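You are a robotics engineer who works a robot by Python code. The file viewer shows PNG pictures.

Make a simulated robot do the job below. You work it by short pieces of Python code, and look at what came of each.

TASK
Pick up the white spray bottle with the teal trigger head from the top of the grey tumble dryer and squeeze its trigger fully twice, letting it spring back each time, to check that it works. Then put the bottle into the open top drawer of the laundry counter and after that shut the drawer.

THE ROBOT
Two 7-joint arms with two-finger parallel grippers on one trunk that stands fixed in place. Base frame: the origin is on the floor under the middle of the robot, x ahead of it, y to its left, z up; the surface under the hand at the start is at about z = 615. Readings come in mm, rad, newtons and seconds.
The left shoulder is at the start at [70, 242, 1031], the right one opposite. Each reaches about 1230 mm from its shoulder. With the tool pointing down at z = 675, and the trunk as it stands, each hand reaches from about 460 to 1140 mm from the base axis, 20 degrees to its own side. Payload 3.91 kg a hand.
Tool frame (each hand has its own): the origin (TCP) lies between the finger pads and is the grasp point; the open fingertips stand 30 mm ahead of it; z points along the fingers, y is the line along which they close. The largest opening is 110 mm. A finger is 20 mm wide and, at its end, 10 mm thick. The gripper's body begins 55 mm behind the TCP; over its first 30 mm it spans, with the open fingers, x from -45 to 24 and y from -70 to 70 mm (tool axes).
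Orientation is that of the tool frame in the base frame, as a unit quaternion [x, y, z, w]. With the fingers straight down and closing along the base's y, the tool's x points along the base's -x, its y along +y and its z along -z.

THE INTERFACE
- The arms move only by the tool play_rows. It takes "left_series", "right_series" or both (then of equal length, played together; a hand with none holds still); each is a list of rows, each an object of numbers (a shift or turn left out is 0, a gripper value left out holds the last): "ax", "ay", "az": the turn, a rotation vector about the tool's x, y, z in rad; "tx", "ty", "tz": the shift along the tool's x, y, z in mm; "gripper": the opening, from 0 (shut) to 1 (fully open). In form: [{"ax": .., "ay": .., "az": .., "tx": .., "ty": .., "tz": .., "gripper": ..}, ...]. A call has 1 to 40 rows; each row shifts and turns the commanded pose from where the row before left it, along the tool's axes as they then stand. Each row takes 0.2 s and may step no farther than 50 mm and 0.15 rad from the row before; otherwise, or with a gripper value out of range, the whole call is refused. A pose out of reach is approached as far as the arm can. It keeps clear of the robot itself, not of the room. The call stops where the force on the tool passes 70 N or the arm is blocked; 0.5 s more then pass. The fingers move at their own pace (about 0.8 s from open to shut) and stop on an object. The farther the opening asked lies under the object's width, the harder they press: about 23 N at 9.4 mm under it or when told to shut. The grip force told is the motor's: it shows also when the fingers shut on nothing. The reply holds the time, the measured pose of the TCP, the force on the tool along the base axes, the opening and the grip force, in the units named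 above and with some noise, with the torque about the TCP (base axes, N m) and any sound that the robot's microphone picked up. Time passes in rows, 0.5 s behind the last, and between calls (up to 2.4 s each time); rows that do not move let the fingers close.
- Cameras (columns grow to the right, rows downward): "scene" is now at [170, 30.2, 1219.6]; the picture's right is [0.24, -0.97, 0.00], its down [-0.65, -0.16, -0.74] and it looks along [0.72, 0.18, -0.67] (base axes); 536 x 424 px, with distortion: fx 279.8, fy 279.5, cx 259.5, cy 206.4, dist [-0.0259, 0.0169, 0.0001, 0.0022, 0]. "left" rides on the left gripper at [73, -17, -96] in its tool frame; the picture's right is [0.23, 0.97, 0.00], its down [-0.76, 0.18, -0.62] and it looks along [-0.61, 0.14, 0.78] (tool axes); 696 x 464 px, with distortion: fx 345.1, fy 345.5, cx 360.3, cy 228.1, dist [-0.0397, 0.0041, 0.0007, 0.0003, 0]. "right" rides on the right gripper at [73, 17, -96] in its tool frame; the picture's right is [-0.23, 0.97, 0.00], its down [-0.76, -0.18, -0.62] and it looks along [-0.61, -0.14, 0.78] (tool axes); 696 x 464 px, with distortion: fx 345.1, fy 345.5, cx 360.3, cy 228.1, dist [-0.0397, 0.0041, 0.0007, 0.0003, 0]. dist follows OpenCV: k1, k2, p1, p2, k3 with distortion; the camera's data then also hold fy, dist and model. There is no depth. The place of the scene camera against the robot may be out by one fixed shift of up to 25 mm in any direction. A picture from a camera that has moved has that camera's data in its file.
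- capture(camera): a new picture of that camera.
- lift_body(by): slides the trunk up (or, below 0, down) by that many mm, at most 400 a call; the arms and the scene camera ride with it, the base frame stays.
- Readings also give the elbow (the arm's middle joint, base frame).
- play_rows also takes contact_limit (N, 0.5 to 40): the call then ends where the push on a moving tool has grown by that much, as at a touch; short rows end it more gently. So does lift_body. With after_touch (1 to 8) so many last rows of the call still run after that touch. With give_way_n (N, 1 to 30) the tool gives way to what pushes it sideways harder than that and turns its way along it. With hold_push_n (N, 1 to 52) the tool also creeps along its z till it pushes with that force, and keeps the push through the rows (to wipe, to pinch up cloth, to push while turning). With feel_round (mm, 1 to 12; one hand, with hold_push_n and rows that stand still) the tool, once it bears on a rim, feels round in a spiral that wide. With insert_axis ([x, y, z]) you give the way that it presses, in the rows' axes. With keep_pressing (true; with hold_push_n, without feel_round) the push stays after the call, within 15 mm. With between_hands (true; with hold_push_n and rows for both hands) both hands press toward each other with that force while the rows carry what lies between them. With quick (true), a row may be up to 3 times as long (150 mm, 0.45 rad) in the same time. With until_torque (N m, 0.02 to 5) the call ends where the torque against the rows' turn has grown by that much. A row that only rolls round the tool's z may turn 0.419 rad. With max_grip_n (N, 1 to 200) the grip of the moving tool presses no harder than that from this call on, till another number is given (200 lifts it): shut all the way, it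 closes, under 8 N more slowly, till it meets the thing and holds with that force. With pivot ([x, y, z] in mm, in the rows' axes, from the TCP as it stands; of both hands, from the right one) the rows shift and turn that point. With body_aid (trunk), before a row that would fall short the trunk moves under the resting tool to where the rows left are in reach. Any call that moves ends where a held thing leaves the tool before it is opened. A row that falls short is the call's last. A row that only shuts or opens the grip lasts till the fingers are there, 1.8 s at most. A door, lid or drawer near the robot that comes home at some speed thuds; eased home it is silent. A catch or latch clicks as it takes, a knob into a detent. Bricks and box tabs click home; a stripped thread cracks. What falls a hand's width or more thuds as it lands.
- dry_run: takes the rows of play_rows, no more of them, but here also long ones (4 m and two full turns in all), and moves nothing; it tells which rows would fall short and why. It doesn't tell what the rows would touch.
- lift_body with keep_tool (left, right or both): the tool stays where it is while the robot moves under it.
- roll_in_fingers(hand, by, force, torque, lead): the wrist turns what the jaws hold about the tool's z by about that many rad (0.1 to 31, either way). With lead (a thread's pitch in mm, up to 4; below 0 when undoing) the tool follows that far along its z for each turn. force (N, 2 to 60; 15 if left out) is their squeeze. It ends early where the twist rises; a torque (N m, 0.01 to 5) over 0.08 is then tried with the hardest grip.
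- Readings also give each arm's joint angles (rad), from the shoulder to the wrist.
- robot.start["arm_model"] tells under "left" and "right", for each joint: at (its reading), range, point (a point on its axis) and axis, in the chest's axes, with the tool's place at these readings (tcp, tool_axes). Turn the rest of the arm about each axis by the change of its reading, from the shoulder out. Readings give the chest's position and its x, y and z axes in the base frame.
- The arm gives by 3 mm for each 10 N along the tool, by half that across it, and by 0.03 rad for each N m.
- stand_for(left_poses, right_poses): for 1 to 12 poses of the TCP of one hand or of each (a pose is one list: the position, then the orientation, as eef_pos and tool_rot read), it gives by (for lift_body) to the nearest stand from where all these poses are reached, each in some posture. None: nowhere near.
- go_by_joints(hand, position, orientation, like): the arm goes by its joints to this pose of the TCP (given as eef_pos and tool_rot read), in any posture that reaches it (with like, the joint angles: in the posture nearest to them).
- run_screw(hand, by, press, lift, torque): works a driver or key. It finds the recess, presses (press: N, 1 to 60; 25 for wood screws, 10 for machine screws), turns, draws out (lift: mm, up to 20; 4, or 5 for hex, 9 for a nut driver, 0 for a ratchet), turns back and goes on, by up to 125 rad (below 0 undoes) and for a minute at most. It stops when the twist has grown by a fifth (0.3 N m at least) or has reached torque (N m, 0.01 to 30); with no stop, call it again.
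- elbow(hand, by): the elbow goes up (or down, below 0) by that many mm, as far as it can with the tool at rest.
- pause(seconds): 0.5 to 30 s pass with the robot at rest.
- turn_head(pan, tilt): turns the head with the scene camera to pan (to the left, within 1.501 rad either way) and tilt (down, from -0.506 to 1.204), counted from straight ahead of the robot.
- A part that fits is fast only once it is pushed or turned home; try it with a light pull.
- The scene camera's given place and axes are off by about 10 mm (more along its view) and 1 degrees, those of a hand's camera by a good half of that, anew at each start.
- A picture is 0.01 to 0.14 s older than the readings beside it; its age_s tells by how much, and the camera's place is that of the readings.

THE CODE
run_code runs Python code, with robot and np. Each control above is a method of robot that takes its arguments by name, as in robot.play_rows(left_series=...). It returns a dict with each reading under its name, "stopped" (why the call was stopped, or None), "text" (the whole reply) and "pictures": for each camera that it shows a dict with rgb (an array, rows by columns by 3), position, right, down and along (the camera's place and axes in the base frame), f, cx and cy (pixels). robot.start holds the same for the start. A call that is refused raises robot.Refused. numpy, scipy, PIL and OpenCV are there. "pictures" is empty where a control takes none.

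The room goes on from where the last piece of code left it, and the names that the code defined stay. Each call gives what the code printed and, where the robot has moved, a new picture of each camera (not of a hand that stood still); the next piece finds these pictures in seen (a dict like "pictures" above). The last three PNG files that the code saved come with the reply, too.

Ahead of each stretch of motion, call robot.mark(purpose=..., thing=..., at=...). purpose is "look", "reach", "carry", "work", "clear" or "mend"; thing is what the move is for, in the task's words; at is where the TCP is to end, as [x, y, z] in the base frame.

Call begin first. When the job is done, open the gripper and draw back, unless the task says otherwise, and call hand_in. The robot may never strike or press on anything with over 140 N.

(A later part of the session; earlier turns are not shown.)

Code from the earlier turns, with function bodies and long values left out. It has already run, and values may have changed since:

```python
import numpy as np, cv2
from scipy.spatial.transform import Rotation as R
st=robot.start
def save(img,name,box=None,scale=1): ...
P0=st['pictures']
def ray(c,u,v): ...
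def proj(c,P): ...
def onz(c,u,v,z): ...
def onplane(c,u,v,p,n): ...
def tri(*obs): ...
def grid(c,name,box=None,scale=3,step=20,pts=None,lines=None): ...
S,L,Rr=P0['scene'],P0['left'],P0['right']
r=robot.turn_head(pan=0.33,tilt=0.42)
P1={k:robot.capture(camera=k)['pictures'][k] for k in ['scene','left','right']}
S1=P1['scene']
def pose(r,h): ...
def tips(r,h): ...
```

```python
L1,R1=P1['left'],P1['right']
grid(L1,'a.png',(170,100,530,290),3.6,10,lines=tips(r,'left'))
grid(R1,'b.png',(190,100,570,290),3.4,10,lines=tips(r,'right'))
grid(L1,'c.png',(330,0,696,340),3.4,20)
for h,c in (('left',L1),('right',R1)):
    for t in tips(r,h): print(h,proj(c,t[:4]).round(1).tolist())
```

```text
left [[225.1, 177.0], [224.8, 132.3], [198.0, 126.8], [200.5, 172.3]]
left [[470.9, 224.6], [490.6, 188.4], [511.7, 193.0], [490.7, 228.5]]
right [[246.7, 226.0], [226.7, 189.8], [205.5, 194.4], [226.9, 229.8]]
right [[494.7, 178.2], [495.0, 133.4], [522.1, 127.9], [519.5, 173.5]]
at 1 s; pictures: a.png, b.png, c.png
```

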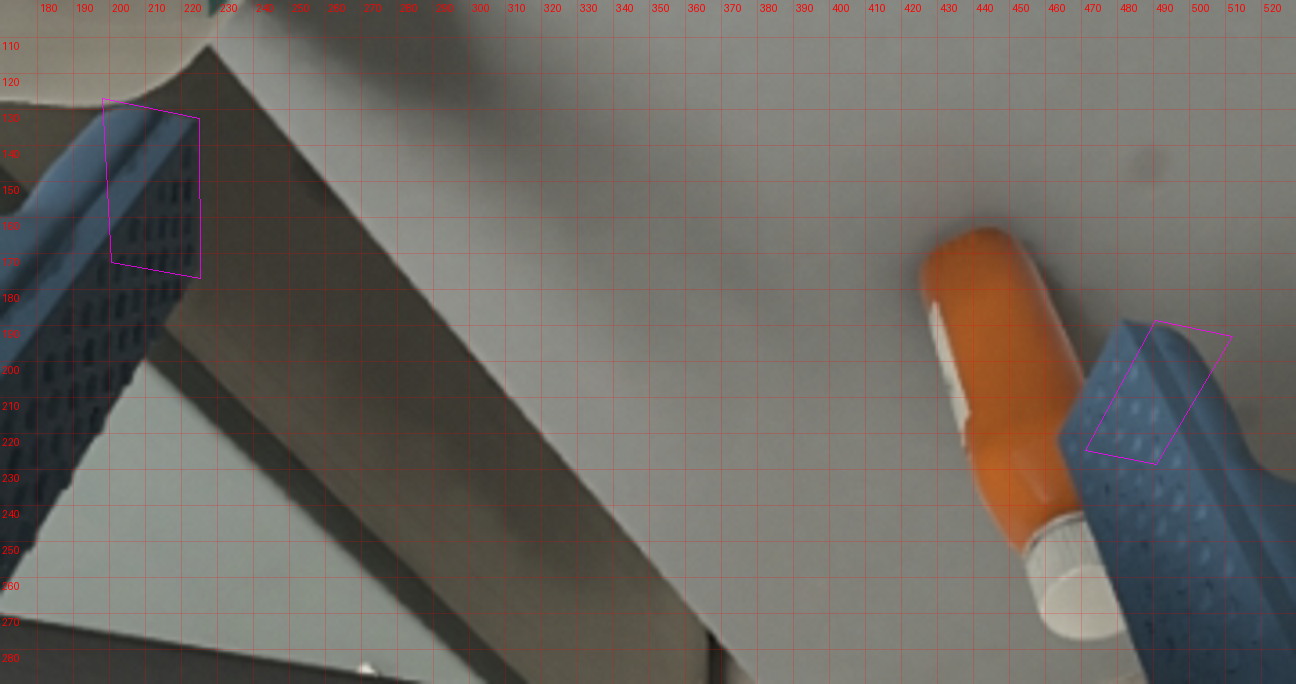

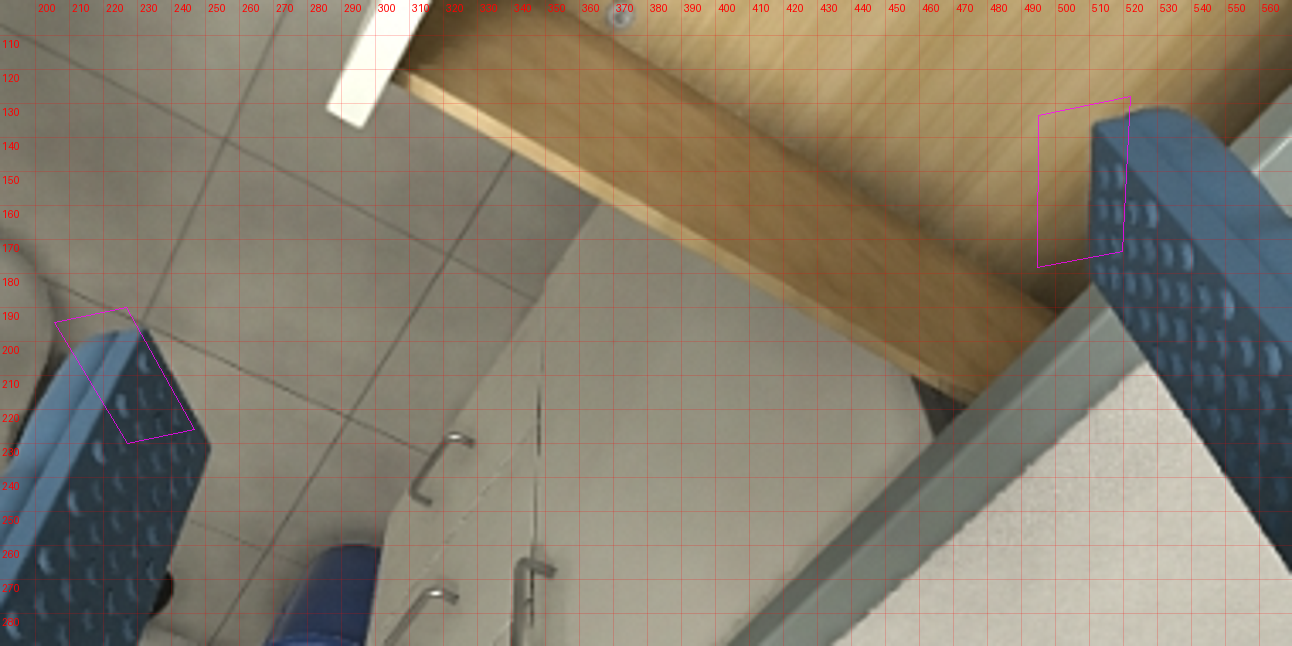

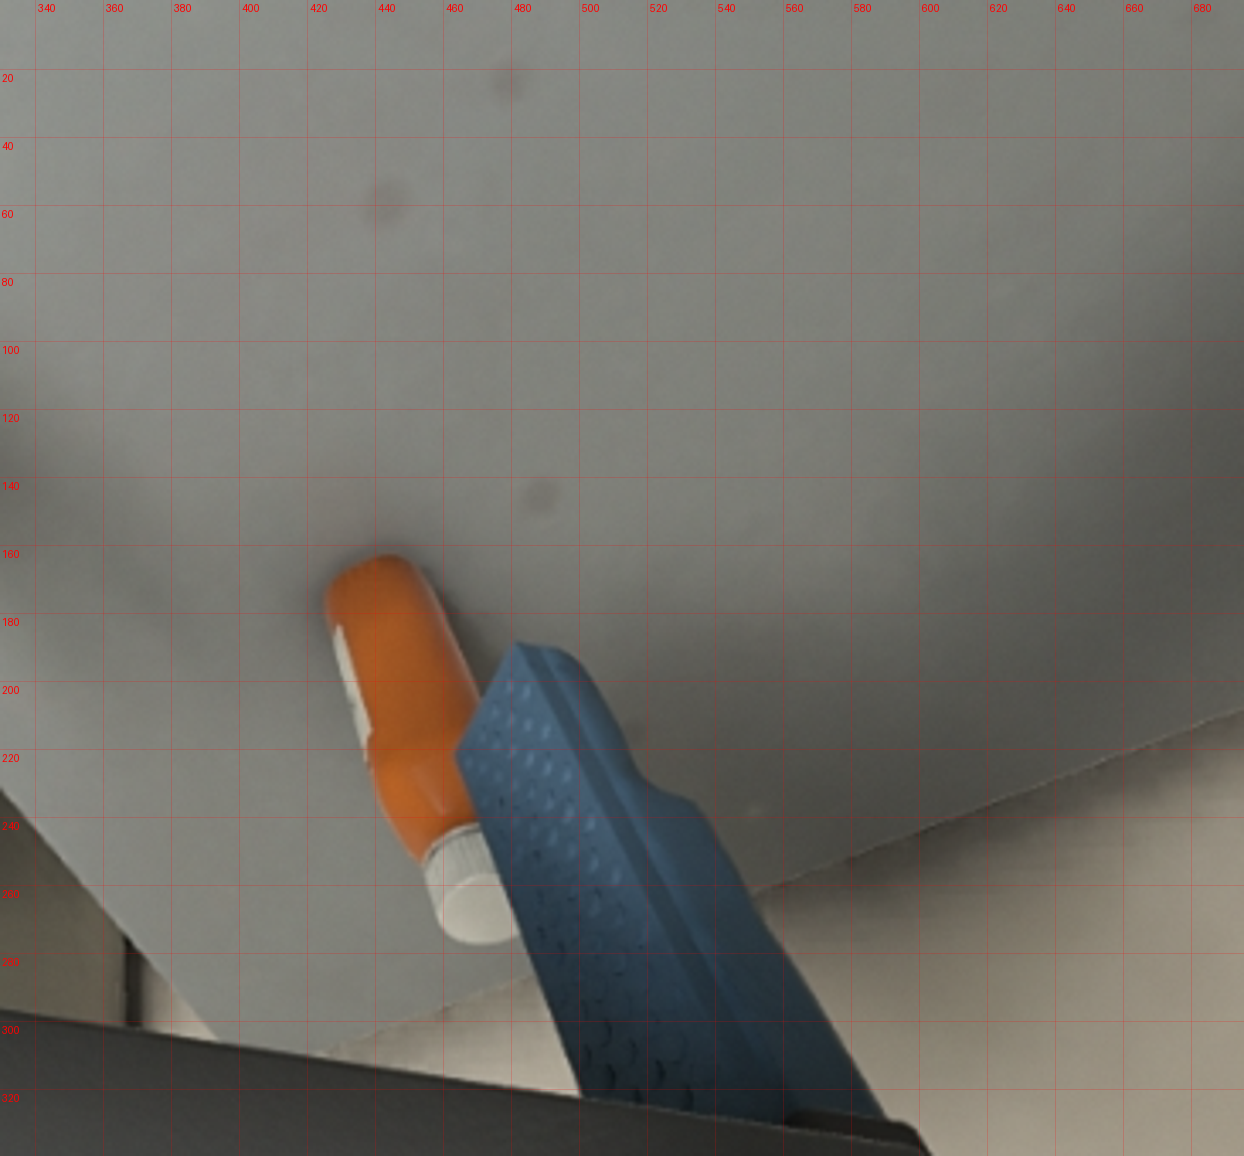

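```python
from scipy.optimize import least_squares
for d in (P0,P1):
    for k in d: d[k]['name']=k
def corr(c,X):
    n=c['name'];c2=dict(c)
    M=np.stack([c['right'],c['down'],c['along']],1)
    U,_,Vt=np.linalg.svd(M);M=U@Vt
    x={'scene':X[3:9],'left':X[9:15],'right':X[15:21]}[n]
    p=np.array(c['position'])+M@x[:3]+(X[:3] if n=='scene' else 0)
    M2=M@R.from_rotvec(np.radians(x[3:])).as_matrix()
    c2.update(position=p,right=M2[:,0],down=M2[:,1],along=M2[:,2]);return c2
def tp(r,h,q):
    p,M=pose(r,h);return p+M@np.array(q,float)
r1=r
known=[(L1,tp(r1,'left',q),uv,1.2) for q,uv in [((-10,-55,30),(224.5,175.5)),((10,-55,30),(223.5,132.5)),((-10,55,30),(463.5,221.5)),((10,55,30),(482,188.5))]]
known+=[(R1,tp(r1,'right',q),uv,1.2) for q,uv in [((-10,-55,30),(251.5,231)),((10,-55,30),(232.5,196)),((-10,55,30),(510,180.5)),((10,55,30),(511,136.5))]]
known+=[(S1,tp(r1,'left',(0,60,30)),(67.5,156.7),.6),(S1,tp(r1,'left',(0,-60,30)),(112,162.5),.6),(S1,tp(r1,'right',(0,60,30)),(459.3,125.7),.6)]
shared={
'c1':[(S1,405,347.5),(Rr,371.2,103.3)],'c2':[(S1,392,354.3),(Rr,384,84)],'c3':[(S1,377,360.8),(Rr,399.7,62.3)],'c4':[(S1,363.5,369.7),(Rr,413.2,37.2)],'c5':[(S1,348.8,377.3),(Rr,429,13.7)],
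'fo':[(S1,506.5,311),(S,463,188.5),(Rr,285.5,131.3)],'fi':[(S1,497,305),(S,455.5,184.3),(Rr,295.7,137)],
'sh1':[(S1,292,235.3),(S,267.5,130.5),(Rr,615.5,122)],'sh2':[(S1,416,204.5),(Rr,408,313)],
'cc':[(S1,228,260.5),(S,202.5,158.5),(L,48.5,48.5)],
'ht':[(S1,444,241),(S,417.5,135),(Rr,351.5,297)],'hb':[(S1,435,265.5),(S,407,160),(Rr,352,267.5)],
's1':[(L1,488.5,146),(S1,82,232.7)],'s2':[(L1,442.5,59),(S1,81.5,253.5)],'s3':[(L1,479.5,23.5),(S1,60.5,260.7)],
'cap':[(L1,471,267),(S1,95.7,176.5)]}
samez=[('c1','c2'),('c2','c3'),('c3','c4'),('c4','c5'),('c1','c5'),('sh1','sh2'),('sh1','cc'),('s1','s2'),('s2','s3'),('fo','fi')]
sig=np.array([12,12,12, 5,5,10,.7,.7,.7, 3,3,5,.45,.45,.45, 3,3,5,.45,.45,.45])
def bundle(X0=None):
    names=list(shared)
    x0=np.concatenate([np.zeros(21) if X0 is None else X0]+[tri(*shared[n])[0] for n in names])
    def res(x,verb=False):
        X=x[:21];P=dict(zip(names,x[21:].reshape(-1,3)));out=[X/sig];cache={}
        def cc(c):
            if id(c) not in cache: cache[id(c)]=corr(c,X)
            return cache[id(c)]
        for c,p,uv,s in known:
            e=proj(cc(c),p)[0]-uv;out.append(e/s)
            if verb: print('k',c['name'],e.round(1))
        for n in names:
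            es=[proj(cc(c),P[n])[0]-(u,v) for c,u,v in shared[n]];out+= [e/.7 for e in es]
            if verb: print(n,P[n].round(1),np.round(es,1).tolist())
        out.append([(P[a][2]-P[b][2])/1.5 for a,b in samez])
        out.append((P['ht']-P['hb'])[:2]/1.5)
        return np.concatenate(out)
    s=least_squares(res,x0,loss='soft_l1',f_scale=2);res(s.x,True);print(s.x[:21],s.cost)
    return s.x[:21],dict(zip(names,s.x[21:].reshape(-1,3)))
X,PT=bundle()
```

```text
k left [-0.4  0. ]
k left [ 0.6 -0.3]
k left [-0.3  1.5]
k left [-0.1 -0.7]
k right [1.3 1.1]
k right [-0.3 -0.7]
k right [-0.6  0.8]
k right [-0.3 -1.4]
k scene [-0.1  0. ]
k scene [-0.3  0. ]
k scene [ 0.1 -0.2]
c1 [ 793.8 -136.7  604.3] [[0.0, 0.3], [0.1, 0.2]]
c2 [ 762.  -103.7  604.1] [[0.2, -0.0], [0.2, -0.0]]
c3 [729.6 -66.9 604.1] [[0.2, -0.0], [0.1, -0.0]]
c4 [692.8 -35.5 604.2] [[0.2, 0.2], [0.2, 0.1]]
c5 [661.5  -2.9 604.2] [[0.1, -0.0], [0.1, -0.0]]
fo [ 721.8 -252.   846. ] [[-0.4, -0.1], [-0.0, -0.0], [-0.4, -0.0]]
fi [ 733.4 -240.7  846. ] [[-0.5, 0.0], [0.2, -0.1], [-0.3, -0.0]]
sh1 [798.5 184.  876.2] [[0.2, 0.2], [0.0, 0.1], [0.1, 0.1]]
sh2 [1126.1 -142.9  876.2] [[-0.3, -0.2], [-0.2, -0.1]]
cc [643.  290.6 876. ] [[-0.2, 0.8], [-0.1, -0.4], [-0.1, 0.2]]
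ht [1265.1 -298.5  690.3] [[-0.2, -0.1], [0.2, 0.1], [-0.1, 0.0]]
hb [1265.1 -298.5  577.1] [[0.3, -0.2], [-0.2, 0.1], [0.1, -0.0]]
s1 [650.7 737.7 849.9] [[0.0, -0.0], [0.0, -0.1]]
s2 [576.5 651.8 850. ] [[0.1, -0.0], [0.2, 0.2]]
s3 [538.8 674.  849.7] [[0.1, -0.1], [0.2, -0.2]]
cap [706.3 700.5 999.9] [[0.1, -0.1], [0.4, -0.3]]
[ 9.404 14.857 -8.073 -1.644  1.252  3.325 -0.688 -0.273 -0.896  1.46   1.226 -4.516  0.079  0.267 -0.226 -4.166 -2.587  5.138 -0.07  -0.023  0.478] 12.368592015977093
at 1 s; pictures: none, as the robot has not moved
```

```python
C=lambda c:corr(c,X)
cS,cS1,cL,cR=C(S),C(S1),C(L1),C(R1)
U=np.array([1,-1,0])/2**.5;N=np.array([1,1,0])/2**.5;Z=np.array([0,0,1.])
F=lambda p:np.array([p@U,p@N,p[2]]).round(1)
W=lambda u,n,z:u*U+n*N+z*Z
for k,p in PT.items(): print(k,F(p))
print('front L outer',F(onz(cS1,324,415.5,846)),F(onz(cS,296.5,277.5,846)))
print('front L inner',F(onz(cS1,317,403.5,846)))
nf=PT['fo']@N
print('front bottom L',F(onplane(cS,284.5,344,PT['fo'],N)),'R',F(onplane(cS,417,261,PT['fo'],N)))
print('handle bases',F(onplane(cS,354,279,PT['fo'],N)),F(onplane(cS,392,257.5,PT['fo'],N)))
print('floor back R',F(onz(cS1,319,264,603)),F(onz(cS,296.5,163.5,603)))
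print('floor R',F(onz(cS1,414,350,603)),F(onz(cR,500,192,603)),F(onz(cR,345,94,603)))
print('floor L',F(onz(cR,647,44,603)),F(onz(cR,605,0,603)))
print('side top R at front',F(onplane(cR,308,119.5,PT['fi'],N)),F(onplane(cR,305.5,123,PT['fi'],N)))
for z in (815,820,825):
    print(z,'side R',F(onz(cS1,478,314.5,z)),F(onz(cS1,358,236,z)),F(onz(cR,475,217,z)),'side L',F(onz(cS1,238,272,z)),F(onz(cS1,320,400,z)))
print('dryer corner',F(onz(cS1,193.5,285,850)), 'dryer side',F(onz(cL,227,112,850)),F(onz(cL,366,274,850)),'back',F(onz(cL,600,244,850)))
print('cab front',F(onz(cS,228,319,0)), F(onplane(cS1,235,343,PT['ht'],N)), F(onplane(cS1,228,268.5,PT['cc'],N)))
print('bottle base rear',F(onz(cS1,169,278,850)),F(onz(cS,144,178.5,850)))
print('collar',[F(tri((cS1,154.5,v),(cL,62,124))[0]) for v in (178,180)],tri((cS1,154.5,179.5),(cL,62,124)))
# average of several still pictures for less grain
def avg(cam,n=8):
    cs=[robot.capture(camera=cam)['pictures'][cam] for i in range(n)]
    c=dict(cs[-1]);c['rgb']=np.mean([x['rgb'] for x in cs],0).round().astype(np.uint8);c['name']=cam
    for k in ('position','right','down','along'): c[k]=np.mean([x[k] for x in cs],0)
    return c
grid(S1,'a.png',(125,135,205,290),8,5)
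```

```text
c1 [657.9 464.6 604.3]
c2 [612.2 465.5 604.1]
c3 [563.2 468.6 604.1]
c4 [515.  464.8 604.2]
c5 [469.8 465.7 604.2]
fo [688.5 332.2 846. ]
fi [688.8 348.3 846. ]
sh1 [434.5 694.8 876.2]
sh2 [897.3 695.3 876.2]
cc [249.2 660.1 876. ]
ht [1105.6  683.5  690.3]
hb [1105.6  683.5  577.1]
s1 [-61.5 981.8 849.9]
s2 [-53.2 868.5 850. ]
s3 [-95.6 857.6 849.7]
cap [  4.1 994.7 999.9]
front L outer [262.9 332.3 846. ] [263.4 332.9 846. ]
front L inner [263.4 348.3 846. ]
front bottom L [262.4 332.2 595.1] R [697.2 332.2 588.3]
handle bases [421.8 332.2 717.8] [537.6 332.2 711.6]
floor back R [670.8 855.6 603. ] [673.5 856.8 603. ]
floor R [674.9 450.7 603. ] [674.4 845.  603. ] [669.5 408.2 603. ]
floor L [286.7 843.5 603. ] [286.4 713.3 603. ]
side top R at front [638.2 348.3 890.5] [648.1 348.3 880.4]
815 side R [671.7 362.3 815. ] [668.3 696.3 815. ] [674.1 687.4 815. ] side L [283.  688.6 815. ] [283.6 363.4 815. ]
820 side R [665.  360.2 820. ] [661.7 690.3 820. ] [672.1 683.7 820. ] side L [280.8 682.7 820. ] [281.4 361.3 820. ]
825 side R [658.3 358.1 825. ] [655.  684.3 825. ] [670. 680. 825.] side L [278.6 676.8 825. ] [279.2 359.2 825. ]
dryer corner [167.9 646.1 850. ] dryer side [166.4 795.8 850. ] [ 165.8 1087.6  850. ] back [-151.2 1211.4  850. ]
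cab front [269.  713.1   0. ] [266.3 683.5 581. ] [248.9 660.1 856.6]
bottle base rear [125.3 689.6 850. ] [125.  687.8 850. ]
collar [array([ 130.5,  736.2, 1059.9]), array([ 131. ,  735.7, 1057.2])] (array([ 612.9,  427.7, 1057.9]), [0.4, 0.4])
at 1 s; pictures: a.png
```

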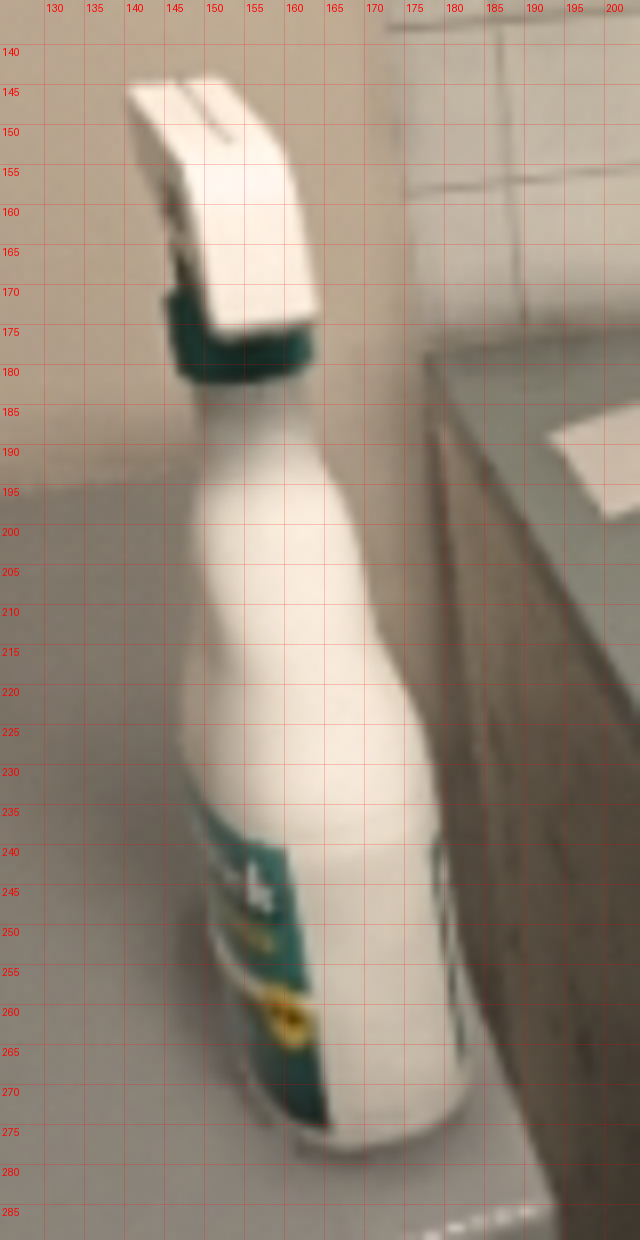

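```python
S1a=avg('scene');L1a=avg('left')
robot.mark(purpose='look',thing='grey tumble dryer',at=[594,570,1118])
r2=robot.turn_head(pan=0.95,tilt=0.42)
S2=avg('scene')
grid(S2,'a.png',None,2.4,0)
```

```text
at 3 s; pictures: scene, a.png
```

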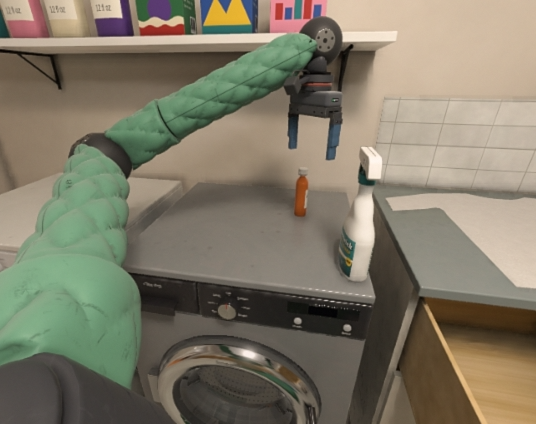

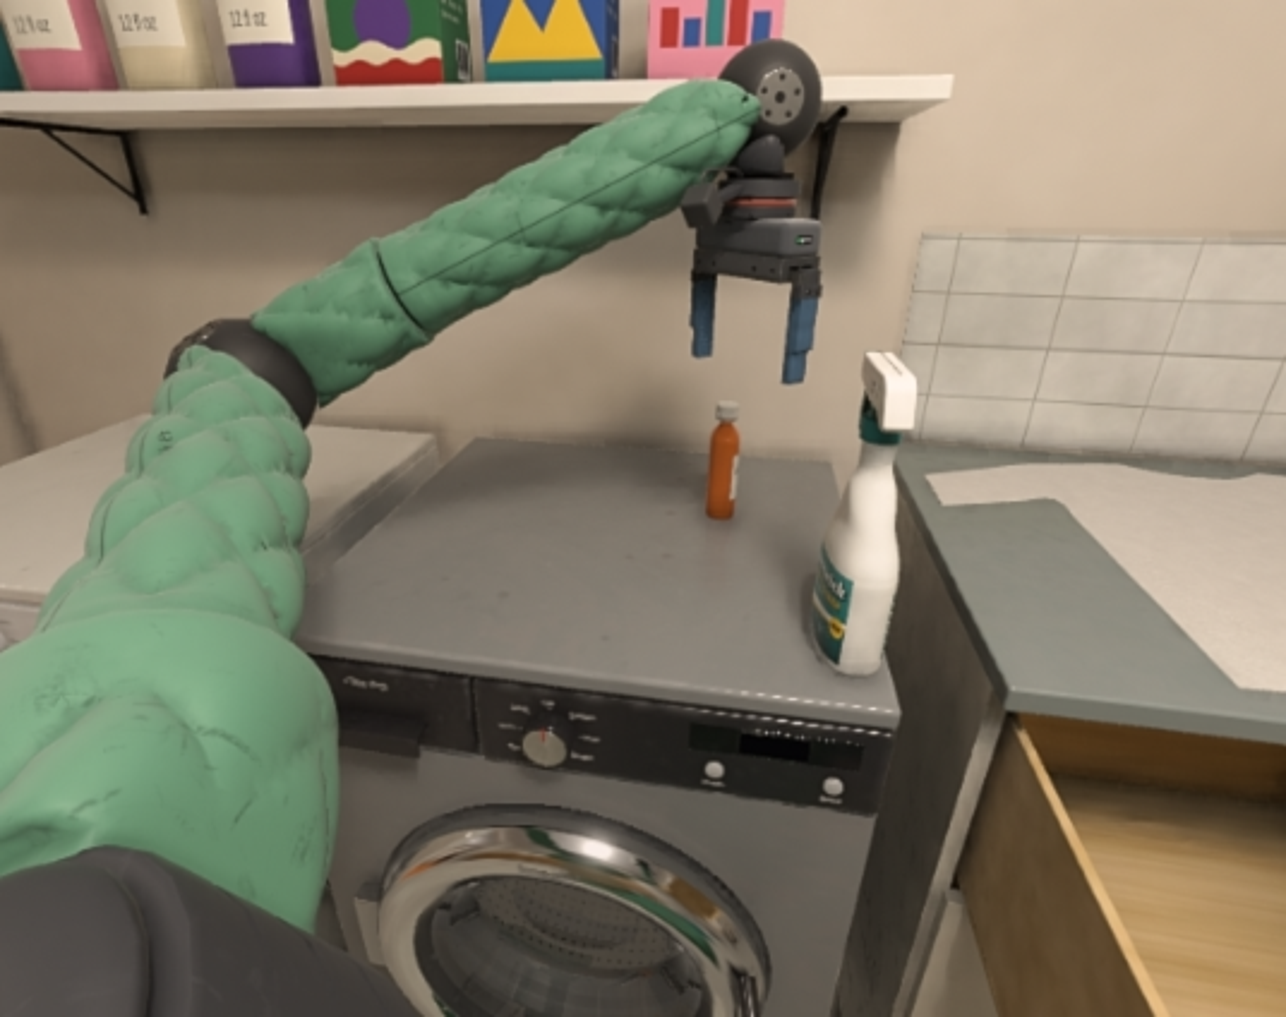

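```python
cS2=C(S2)
grid(S2,'a.png',(325,138,395,290),8,5)
grid(S1a,'b.png',(125,135,205,290),8,5)
def plane2(c,a,b):
    o,d1=ray(c,*a);o,d2=ray(c,*b);n=np.cross(d1,d2);return o,n/np.linalg.norm(n)
o,n=plane2(cS1,(146.5,144.5),(153.5,152))
a=onplane(cL,0,218,o,n);b=onplane(cL,47,250,o,n);print(a,b,np.degrees(np.arctan2(*(b-a)[1::-1])))
for z in (1110,1120):
    a=onz(cL,0,218,z);b=onz(cL,47,250,z);print(a,b,np.degrees(np.arctan2(*(b-a)[1::-1])))
a=onz(cL,66,166,1085);b=onz(cL,105,210,1085);print(a,b,np.degrees(np.arctan2(*(b-a)[1::-1])))
a=onz(cL,2,111,1085);b=onz(cL,56,155,1085);print(a,b,np.degrees(np.arctan2(*(b-a)[1::-1])))
grid(L1a,'c.png',(0,0,270,270),4.6,10)
```

```text
[ 625.769  437.712 1114.973] [ 636.913  453.245 1117.165] 54.34274206366612
[ 630.936  432.01  1110.   ] [ 645.319  445.962 1110.   ] 44.12946981956317
[ 620.547  443.476 1120.   ] [ 633.587  456.125 1120.   ] 44.129469819563326
[ 617.713  445.44  1085.   ] [ 639.133  457.733 1085.   ] 29.85150692881218
[ 596.766  426.065 1085.   ] [ 612.925  442.533 1085.   ] 45.54292385165602
at 3 s; pictures: a.png, b.png, c.png
```

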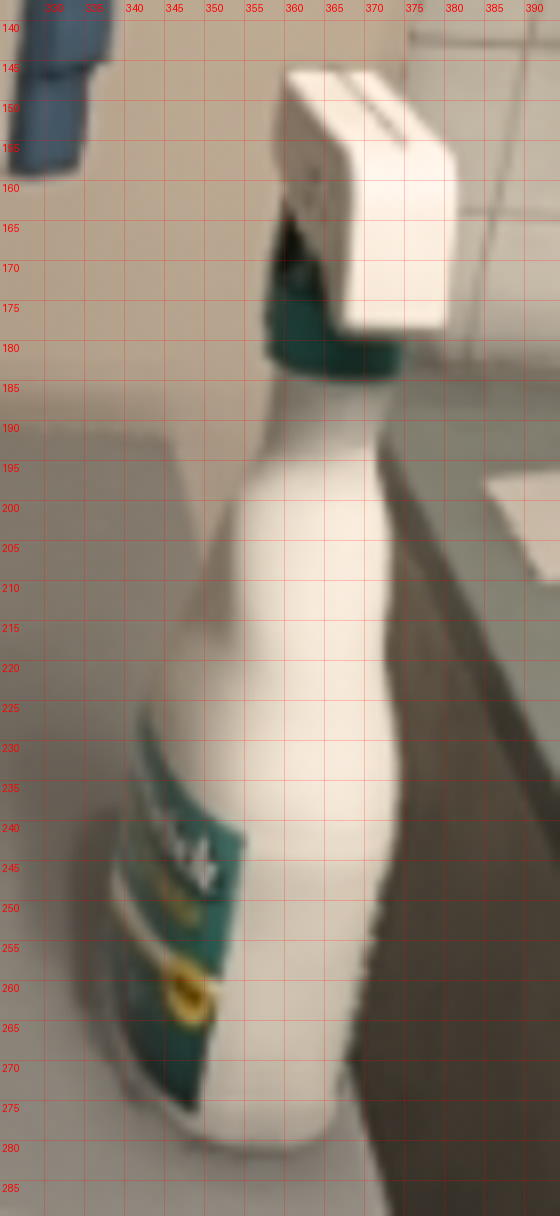

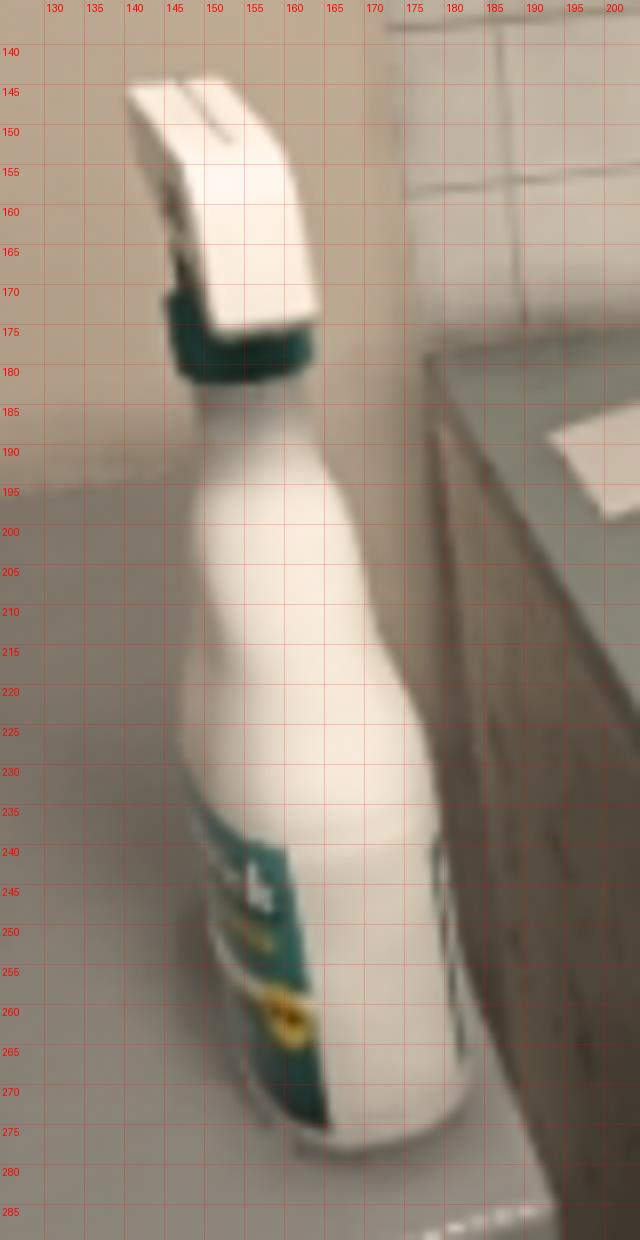

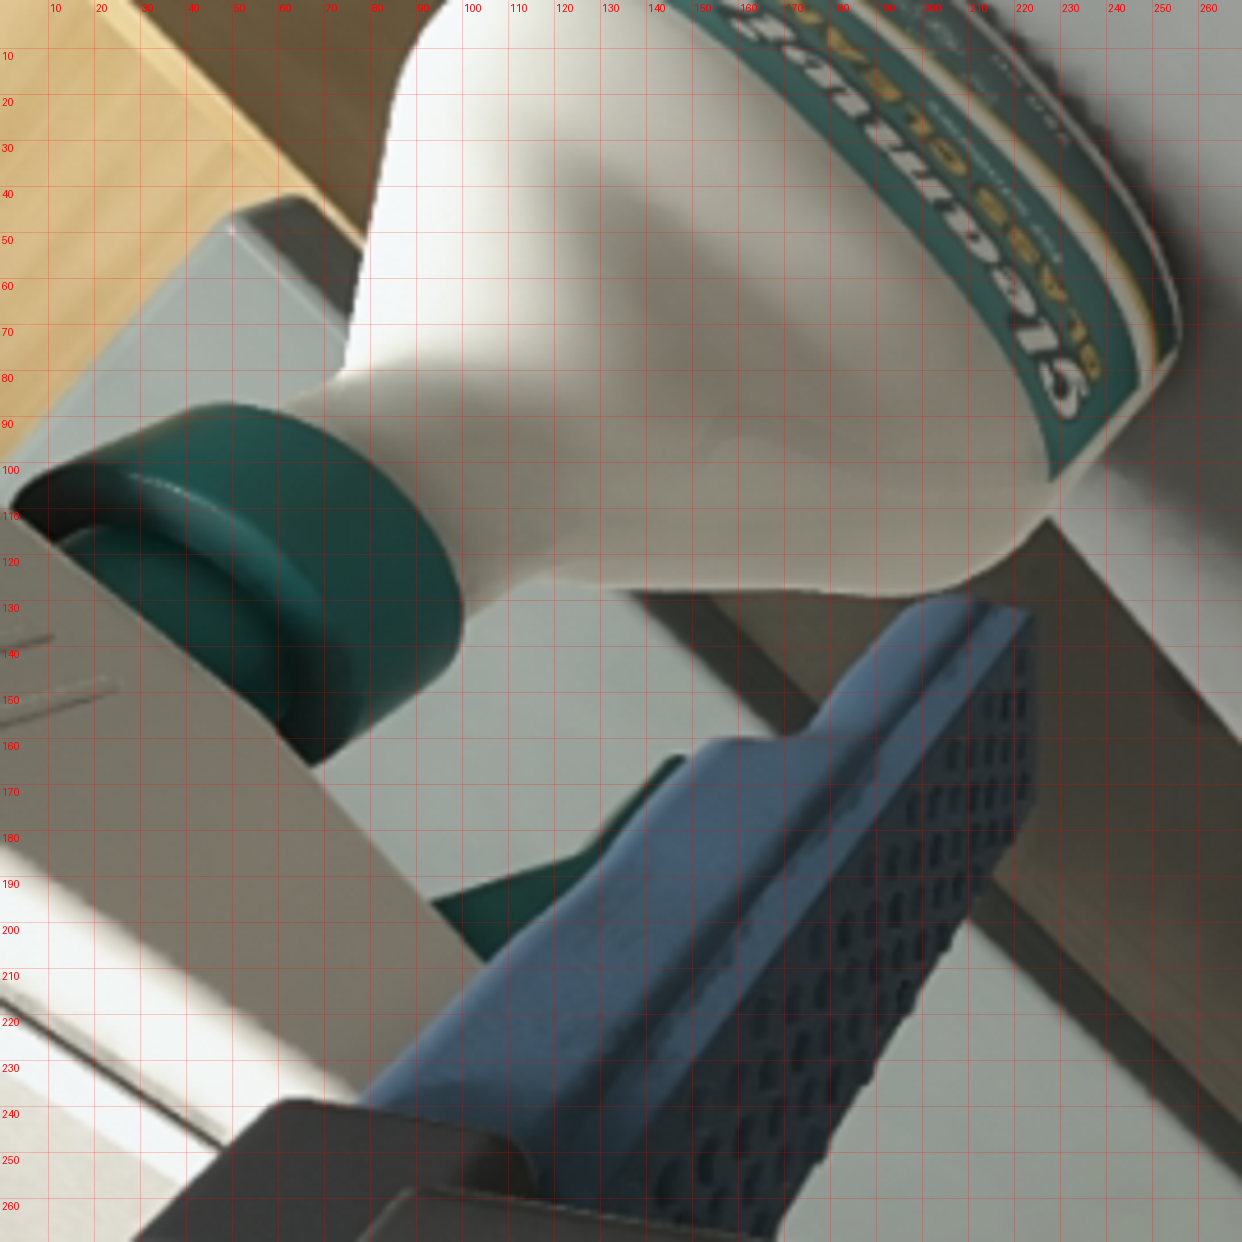

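```python
def ell(cx,cy,yaw,a,b,z,e=2.0,n=180):
    t=np.linspace(0,2*np.pi,n+1);f=np.array([np.cos(yaw),np.sin(yaw),0]);s=np.array([-f[1],f[0],0])
    co=np.sign(np.cos(t))*abs(np.cos(t))**(2/e);si=np.sign(np.sin(t))*abs(np.sin(t))**(2/e)
    return np.array([cx,cy,z])+np.outer(a*co,f)+np.outer(b*si,s)
def dcurve(c,pts,uv):
    return cv2.pointPolygonTest(proj(c,pts).astype(np.float32),tuple(map(float,uv)),True)
def dhull(c,pts,uv):
    return cv2.pointPolygonTest(cv2.convexHull(proj(c,pts).astype(np.float32)),tuple(map(float,uv)),True)
labtop=[(cL,(145,0)),(cL,(170,23)),(cL,(200,54)),(cL,(218,79)),(cL,(226.5,97)),(cL,(227.5,104)),(cS1,(160,240.7)),(cS1,(152,236.5)),(cS2,(355,242)),(cS2,(347,236))]
sil=[(cL,(230,108)),(cL,(254,80)),(cL,(256.3,70)),(cS1,(179,240)),(cS1,(182,260)),(cS1,(149.8,250)),(cS2,(372.5,250)),(cS2,(368,270)),(cS2,(340,238))]
def resb(x):
    cx,cy,yaw,a,b,zl,e=x
    E=ell(cx,cy,yaw,a,b,zl,e);H=np.vstack([ell(cx,cy,yaw,a,b,z,e) for z in (858,zl)])
    return [dcurve(c,E,uv) for c,uv in labtop]+[dhull(c,H,uv) for c,uv in sil]+[(yaw-np.radians(50))/.1,(e-2.3)/.4,dhull(cS1,ell(cx,cy,yaw,a-2,b-2,851,e),(168,278)),dhull(cS2,ell(cx,cy,yaw,a-2,b-2,851,e),(357,281.5))]
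s=least_squares(resb,[613,428,.87,48,28,945,2.3],diff_step=1e-3,x_scale=[1,1,.02,1,1,1,.1]);print(s.x,np.degrees(s.x[2]),np.round(s.fun,1))
B=s.x
ls=[ell(*B[:5],z,B[6]) for z in (858,B[5])]+[ell(613,428,0,16.5,16.5,z) for z in (1058,1072)]
grid(C(L1a),'a.png',(0,0,270,270),4,0,lines=ls)
grid(C(S1a),'b.png',(125,135,205,290),7,0,lines=ls)
```

```text
[612.625 427.994   0.864  52.047  29.15  949.766   2.765] 49.49354120432592 [-0.6  0.7 -0.1  0.6  0.1 -0.1 -0.9  0.5 -0.2 -0.   0.2 -0.  -0.4  0.4  0.1 -1.  -0.4 -0.2 -0.2 -0.1  1.2  0.7  0.8]
at 3 s; pictures: a.png, b.png
```

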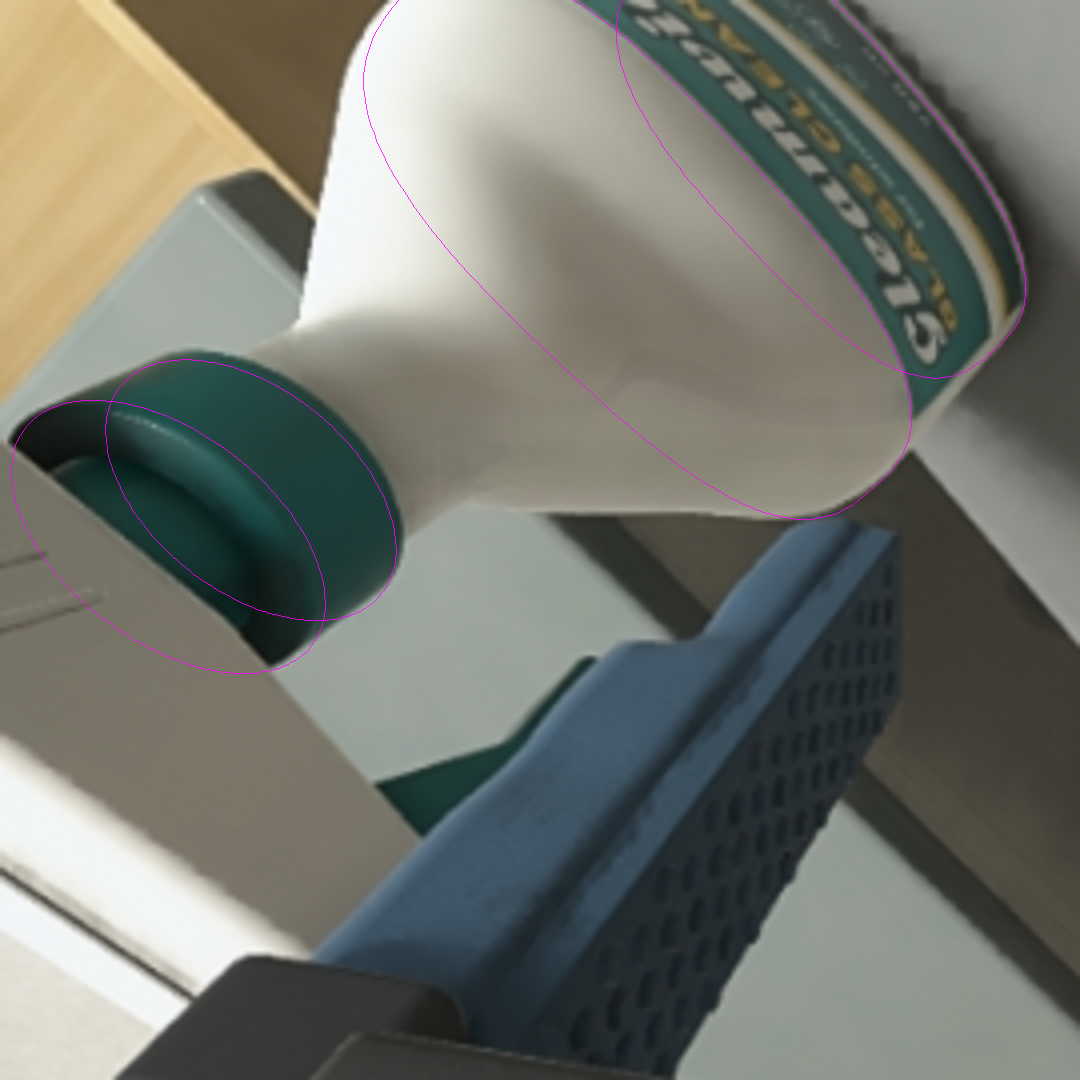

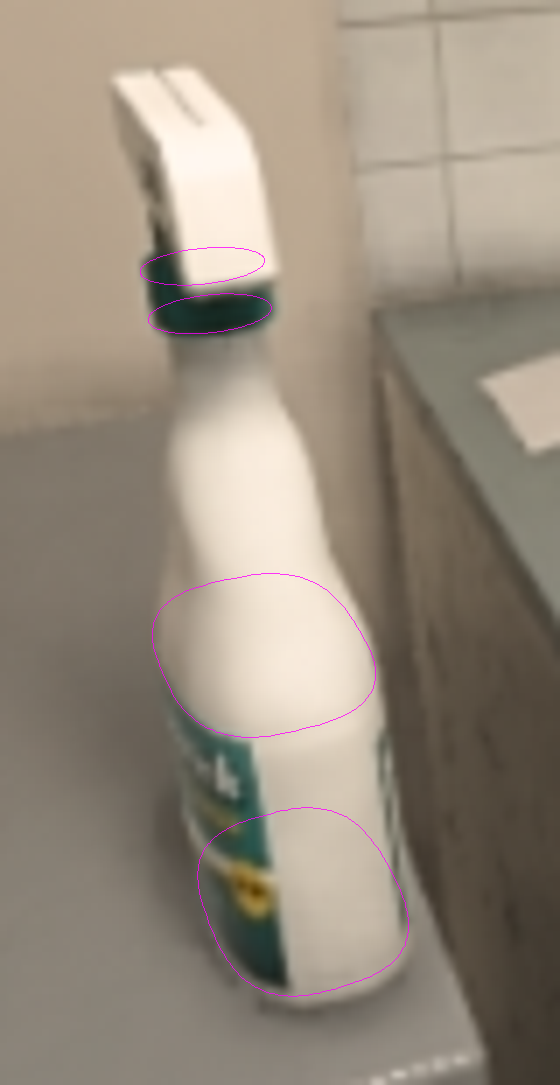

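```python
from scipy.spatial.transform import Slerp
AM=st['arm_model']
def chest(r): return np.array(r['chest position']),np.array(r['chest axes']).T
def fk(h,q,r=None):
    m=AM[h];cp,cM=chest(r or st);Rm=np.eye(3);t=np.zeros(3);pts=[];axs=[]
    for i in range(7):
        p=np.array(m['point'][i]);a=np.array(m['axis'][i]);a/=np.linalg.norm(a)
        pts.append(cp+cM@(Rm@p+t));axs.append(cM@Rm@a)
        Ri=R.from_rotvec(a*(q[i]-m['at'][i])).as_matrix()
        t=Rm@(p-Ri@p)+t;Rm=Rm@Ri
    return cp+cM@(Rm@np.array(m['tcp'])+t),cM@Rm@np.array(m['tool_axes']).T,np.array(pts),np.array(axs)
p,M,pts,_=fk('left',st['left_joint angles']);print(p,M,pts)
def ik(h,q,p,M,r=None):
    q=np.array(q,float);lo,hi=np.array(AM[h]['range']).T
    for it in range(60):
        p0,M0,pts,axs=fk(h,q,r)
        e=np.r_[(p-p0)/300,R.from_matrix(M@M0.T).as_rotvec()]
        if np.linalg.norm(e)<1e-3:break
        J=np.vstack([np.cross(axs,p0-pts).T/300,axs.T])
        q=np.clip(q+J.T@np.linalg.solve(J@J.T+1e-4*np.eye(6),e),lo-.01,hi+.01)
    return q,np.linalg.norm(e),pts
def frame(z,x):
    z=np.array(z,float);z/=np.linalg.norm(z);x=np.array(x,float);x=x-z*(x@z);x/=np.linalg.norm(x);return np.stack([x,np.cross(z,x),z],1)
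def rows_from(poses,p0,M0,grips=None):
    rows=[]
    for i,(p,M) in enumerate(poses):
        t=M0.T@(p-p0);a=R.from_matrix(M0.T@M).as_rotvec()
        row=dict(zip(['tx','ty','tz','ax','ay','az'],map(float,np.r_[t,a])))
        if grips is not None and grips[i] is not None: row['gripper']=float(grips[i])
        rows.append(row);p0,M0=p,M
    return rows
def ease(n,a=.25):
    t=(np.arange(n)+.5)/n;v=np.minimum(1,np.minimum(t,1-t)/a);return np.cumsum(v)/v.sum()
def bez(ctrl,s):
    c=[np.array(x,float) for x in ctrl]
    while len(c)>1:c=[a*(1-s)+b*s for a,b in zip(c,c[1:])]
    return c[0]
def path(ctrl,M0,M1,n,rot=(0,1)):
    sl=Slerp([0,1],R.from_matrix([M0,M1]))
    return [(bez(ctrl,s),sl(np.clip((s-rot[0])/(rot[1]-rot[0]),0,1)).as_matrix()) for s in ease(n)]
def mx(rows): return max(np.linalg.norm([w['tx'],w['ty'],w['tz']]) for w in rows).round(1),max(np.linalg.norm([w['ax'],w['ay'],w['az']]) for w in rows).round(3)
def sim(h,q,poses,every=5,r=None):
    for i,(p,M) in enumerate(poses):
        q,e,pts=ik(h,q,p,M,r)
        if i%every==every-1 or i==len(poses)-1: print(i,'tcp',F(p),'q',q.round(2),'err',round(e,3),'elb',F(pts[3]),'wr',F(pts[5]))
    return q
yaw=B[2];bf=np.array([np.cos(yaw),np.sin(yaw),0]);br=np.array([bf[1],-bf[0],0]);bc=np.array([B[0],B[1],850.])
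pL,ML=pose(r2,'left')
for sgn,tilt in ((1,8),(-1,18)):
    t=np.radians(tilt)
    Mg=frame(br*np.cos(t)-Z*np.sin(t),sgn*Z);pg=bc+88*Z-8*Mg[:,2]
    pre=pg-110*Mg[:,2]
    A=path([pL,pL-60*br,pre],ML,Mg,24)
    print('--- camera',sgn);q=sim('left',r2['left_joint angles'],A,6)
    A2=path([pre,pg],Mg,Mg,4);q=sim('left',q,A2)
    ph=W(200,660,1000);A3=path([pg,ph],Mg,Mg,4);q=sim('left',q,A3)
    Md=frame(-Z*np.cos(t)-U*np.sin(t),sgn*U)
    A4=path([ph,W(430,560,960)],Mg,Md,15)+path([W(430,560,960),W(430,560,640)],Md,Md,10);q=sim('left',q,A4)
    print(robot.dry_run(left_series=rows_from(A[1::2]+[A2[-1],A3[-1]]+A4[::3],pL,ML))['text'])
```

```text
[ 586.179  567.473 1123.425] [[-1.    -0.     0.007]
 [ 0.     1.     0.002]
 [-0.007  0.002 -1.   ]] [[  70.312  155.704 1029.419]
 [  70.314  242.305 1029.394]
 [  95.414  402.138 1041.586]
 [ 185.99   768.661 1087.835]
 [ 324.008  726.472 1165.568]
 [ 584.787  567.172 1313.448]
 [ 585.18   567.228 1258.442]]
--- camera 1
5 tcp [   0.1  819.4 1113.7] q [ 2.    1.45 -1.52  1.81  2.06 -1.94  0.85] err 0.0 elb [-431.8  663.4 1073.8] wr [ -31.1  865.4 1295.4]
11 tcp [ -13.8  796.9 1077.3] q [ 1.93  1.65 -1.57  1.86  2.42 -1.53  1.38] err 0.0 elb [-507.2  602.  1028.1] wr [-129.7  880.8 1202.2]
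17 tcp [  -1.7  754.9 1004.5] q [ 1.84  1.89 -1.72  2.13  2.6  -0.84  1.77] err 0.0 elb [-584.3  500.3  987.3] wr [-181.3  789.  1056.6]
23 tcp [ 14.1 726.7 954.4] q [ 1.79  1.98 -1.84  2.3   2.65 -0.4   1.93] err 0.0 elb [-605.9  459.8  981.5] wr [-173.6  711.9  980.8]
3 tcp [122.7 735.2 939.1] q [ 1.77  1.74 -1.9   2.27  2.64 -0.17  1.94] err 0.0 elb [-539.2  565.9 1006.8] wr [-64.9 720.5 965.5]
3 tcp [ 200.  660. 1000.] q [ 0.09  1.74 -0.18  2.41  2.73  0.11  2.05] err 0.0 elb [-478.8  618.8 1119. ] wr [  12.4  645.3 1026.4]
4 tcp [264.  632.2 988.9] q [-0.27  2.32  0.11  2.36  2.87  0.09  2.29] err 0.001 elb [-306.3  594.4 1376.4] wr [ 105.   621.6 1092.4]
9 tcp [366.  587.8 971.1] q [-0.46  2.58  0.38  2.12  2.42 -0.52  3.01] err 0.197 elb [-151.   585.5 1429.7] wr [ 263.   629.4 1151.9]
14 tcp [430. 560. 960.] q [-0.68  2.58  0.63  1.9   2.37 -1.06  3.01] err 0.392 elb [ -87.7  639.1 1372.9] wr [ 364.8  657.8 1159.8]
19 tcp [430. 560. 800.] q [-0.85  2.58  0.49  1.95  2.24 -0.76  3.01] err 0.501 elb [ -54.   677.9 1313.3] wr [331.2 681.2 993.8]
24 tcp [430. 560. 640.] q [-1.03  2.58  0.2   1.96  2.5  -0.28  3.01] err 0.931 elb [ -30.7  713.5 1237.1] wr [205.8 721.5 796. ]
left hand would fall short: row 14, 18, 19, 20, 21, 22, 23 (row 14: joint 7 at its end (1 is at the shoulder); short by 51.0 mm and 0.0 rad; another posture of the arm reaches the last pose; with body_aid the robot looks for a place from which the rows are in reach)
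--- camera -1
5 tcp [   0.2  819.4 1114.2] q [ 2.01  1.49 -1.49  1.94  1.79 -1.83  0.4 ] err 0.0 elb [-451.7  649.5 1065.7] wr [ -37.4  804.8 1299.9]
11 tcp [ -12.7  797.  1082.3] q [ 2.    1.71 -1.52  2.1   1.82 -1.38  0.12] err 0.0 elb [-529.7  577.6 1015. ] wr [-121.7  766.6 1234.9]
17 tcp [   1.5  755.2 1018.4] q [ 2.01  1.91 -1.72  2.25  1.95 -0.85 -0.28] err 0.0 elb [-581.3  500.8  964.1] wr [-161.9  730.4 1112.2]
23 tcp [ 18.7 727.  974.5] q [ 2.07  1.97 -1.92  2.3   2.1  -0.63 -0.61] err 0.0 elb [-590.4  475.3  932.5] wr [-161.5  712.9 1033.1]
3 tcp [123.  735.2 940.5] q [ 1.99  1.74 -2.02  2.28  1.92 -0.37 -0.44] err 0.0 elb [-534.5  570.3  991.9] wr [-57.2 721.1 999.2]
3 tcp [ 200.  660. 1000.] q [ 1.98  1.58 -1.91  2.4   1.32 -0.38  0.32] err 0.0 elb [-479.6  628.1 1031.1] wr [  19.8  645.9 1058.7]
4 tcp [264.  632.2 988.9] q [ 2.04  1.3  -1.87  2.33  1.46 -0.82  0.39] err 0.0 elb [-369.   698.4 1099. ] wr [ 125.4  622.5 1118.5]
9 tcp [366.  587.8 971.1] q [ 2.08  0.81 -1.92  2.05  1.83 -1.34  0.4 ] err 0.0 elb [-132.9  731.8 1210.8] wr [ 342.8  585.  1159.7]
14 tcp [430. 560. 960.] q [ 2.04  0.52 -1.97  1.8   2.05 -1.64  0.35] err 0.0 elb [  18.5  701.5 1237.7] wr [ 488.7  560.  1140.8]
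19 tcp [430. 560. 800.] q [ 1.88  0.5  -2.06  1.81  1.9  -1.47  0.39] err 0.0 elb [  49.7  717.9 1162.1] wr [488.7 560.1 980.7]
24 tcp [430. 560. 640.] q [ 1.7   0.44 -2.15  1.74  1.75 -1.32  0.41] err 0.0 elb [  87.3  719.3 1073.8] wr [488.7 560.  820.7]
every row is in reach
at 3 s; pictures: scene
```

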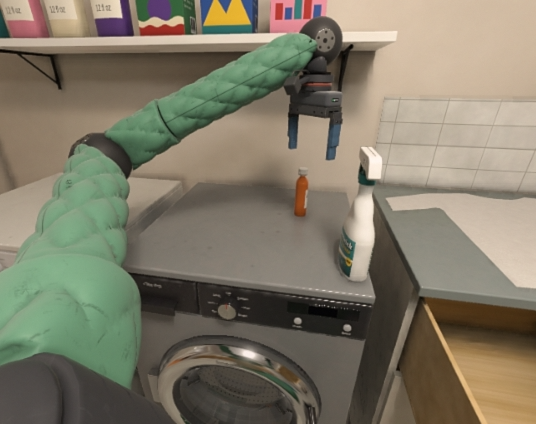

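```python
pL,ML=pose(r2,'left')
grid(C(S1a),'a.png',(0,10,130,170),7,10,pts=[tp(r1,'left',q) for q in [(73,-17,-96),(100,-17,-110),(110,-17,-110),(120,-17,-110),(0,0,-190),(0,0,-55),(0,0,-85),(0,0,-135)]])
for n in (1180,1211,1250): print('washer back',F(onplane(cS2,181,180.5,W(0,n,0),N)))
print('dryer back-left',F(onz(cS2,198,182.5,850)))
for z in (850,870,900): print('washer front',F(onz(cS2,5,246,z)))
```

```text
washer back [-480.4 1180.   860.5]
washer back [-495.9 1211.   848.4]
washer back [-515.4 1250.   833.1]
dryer back-left [-416.  1197.7  850. ]
washer front [-729.1  663.3  850. ]
washer front [-691.7  639.5  870. ]
washer front [-635.6  603.8  900. ]
at 3 s; pictures: a.png
```

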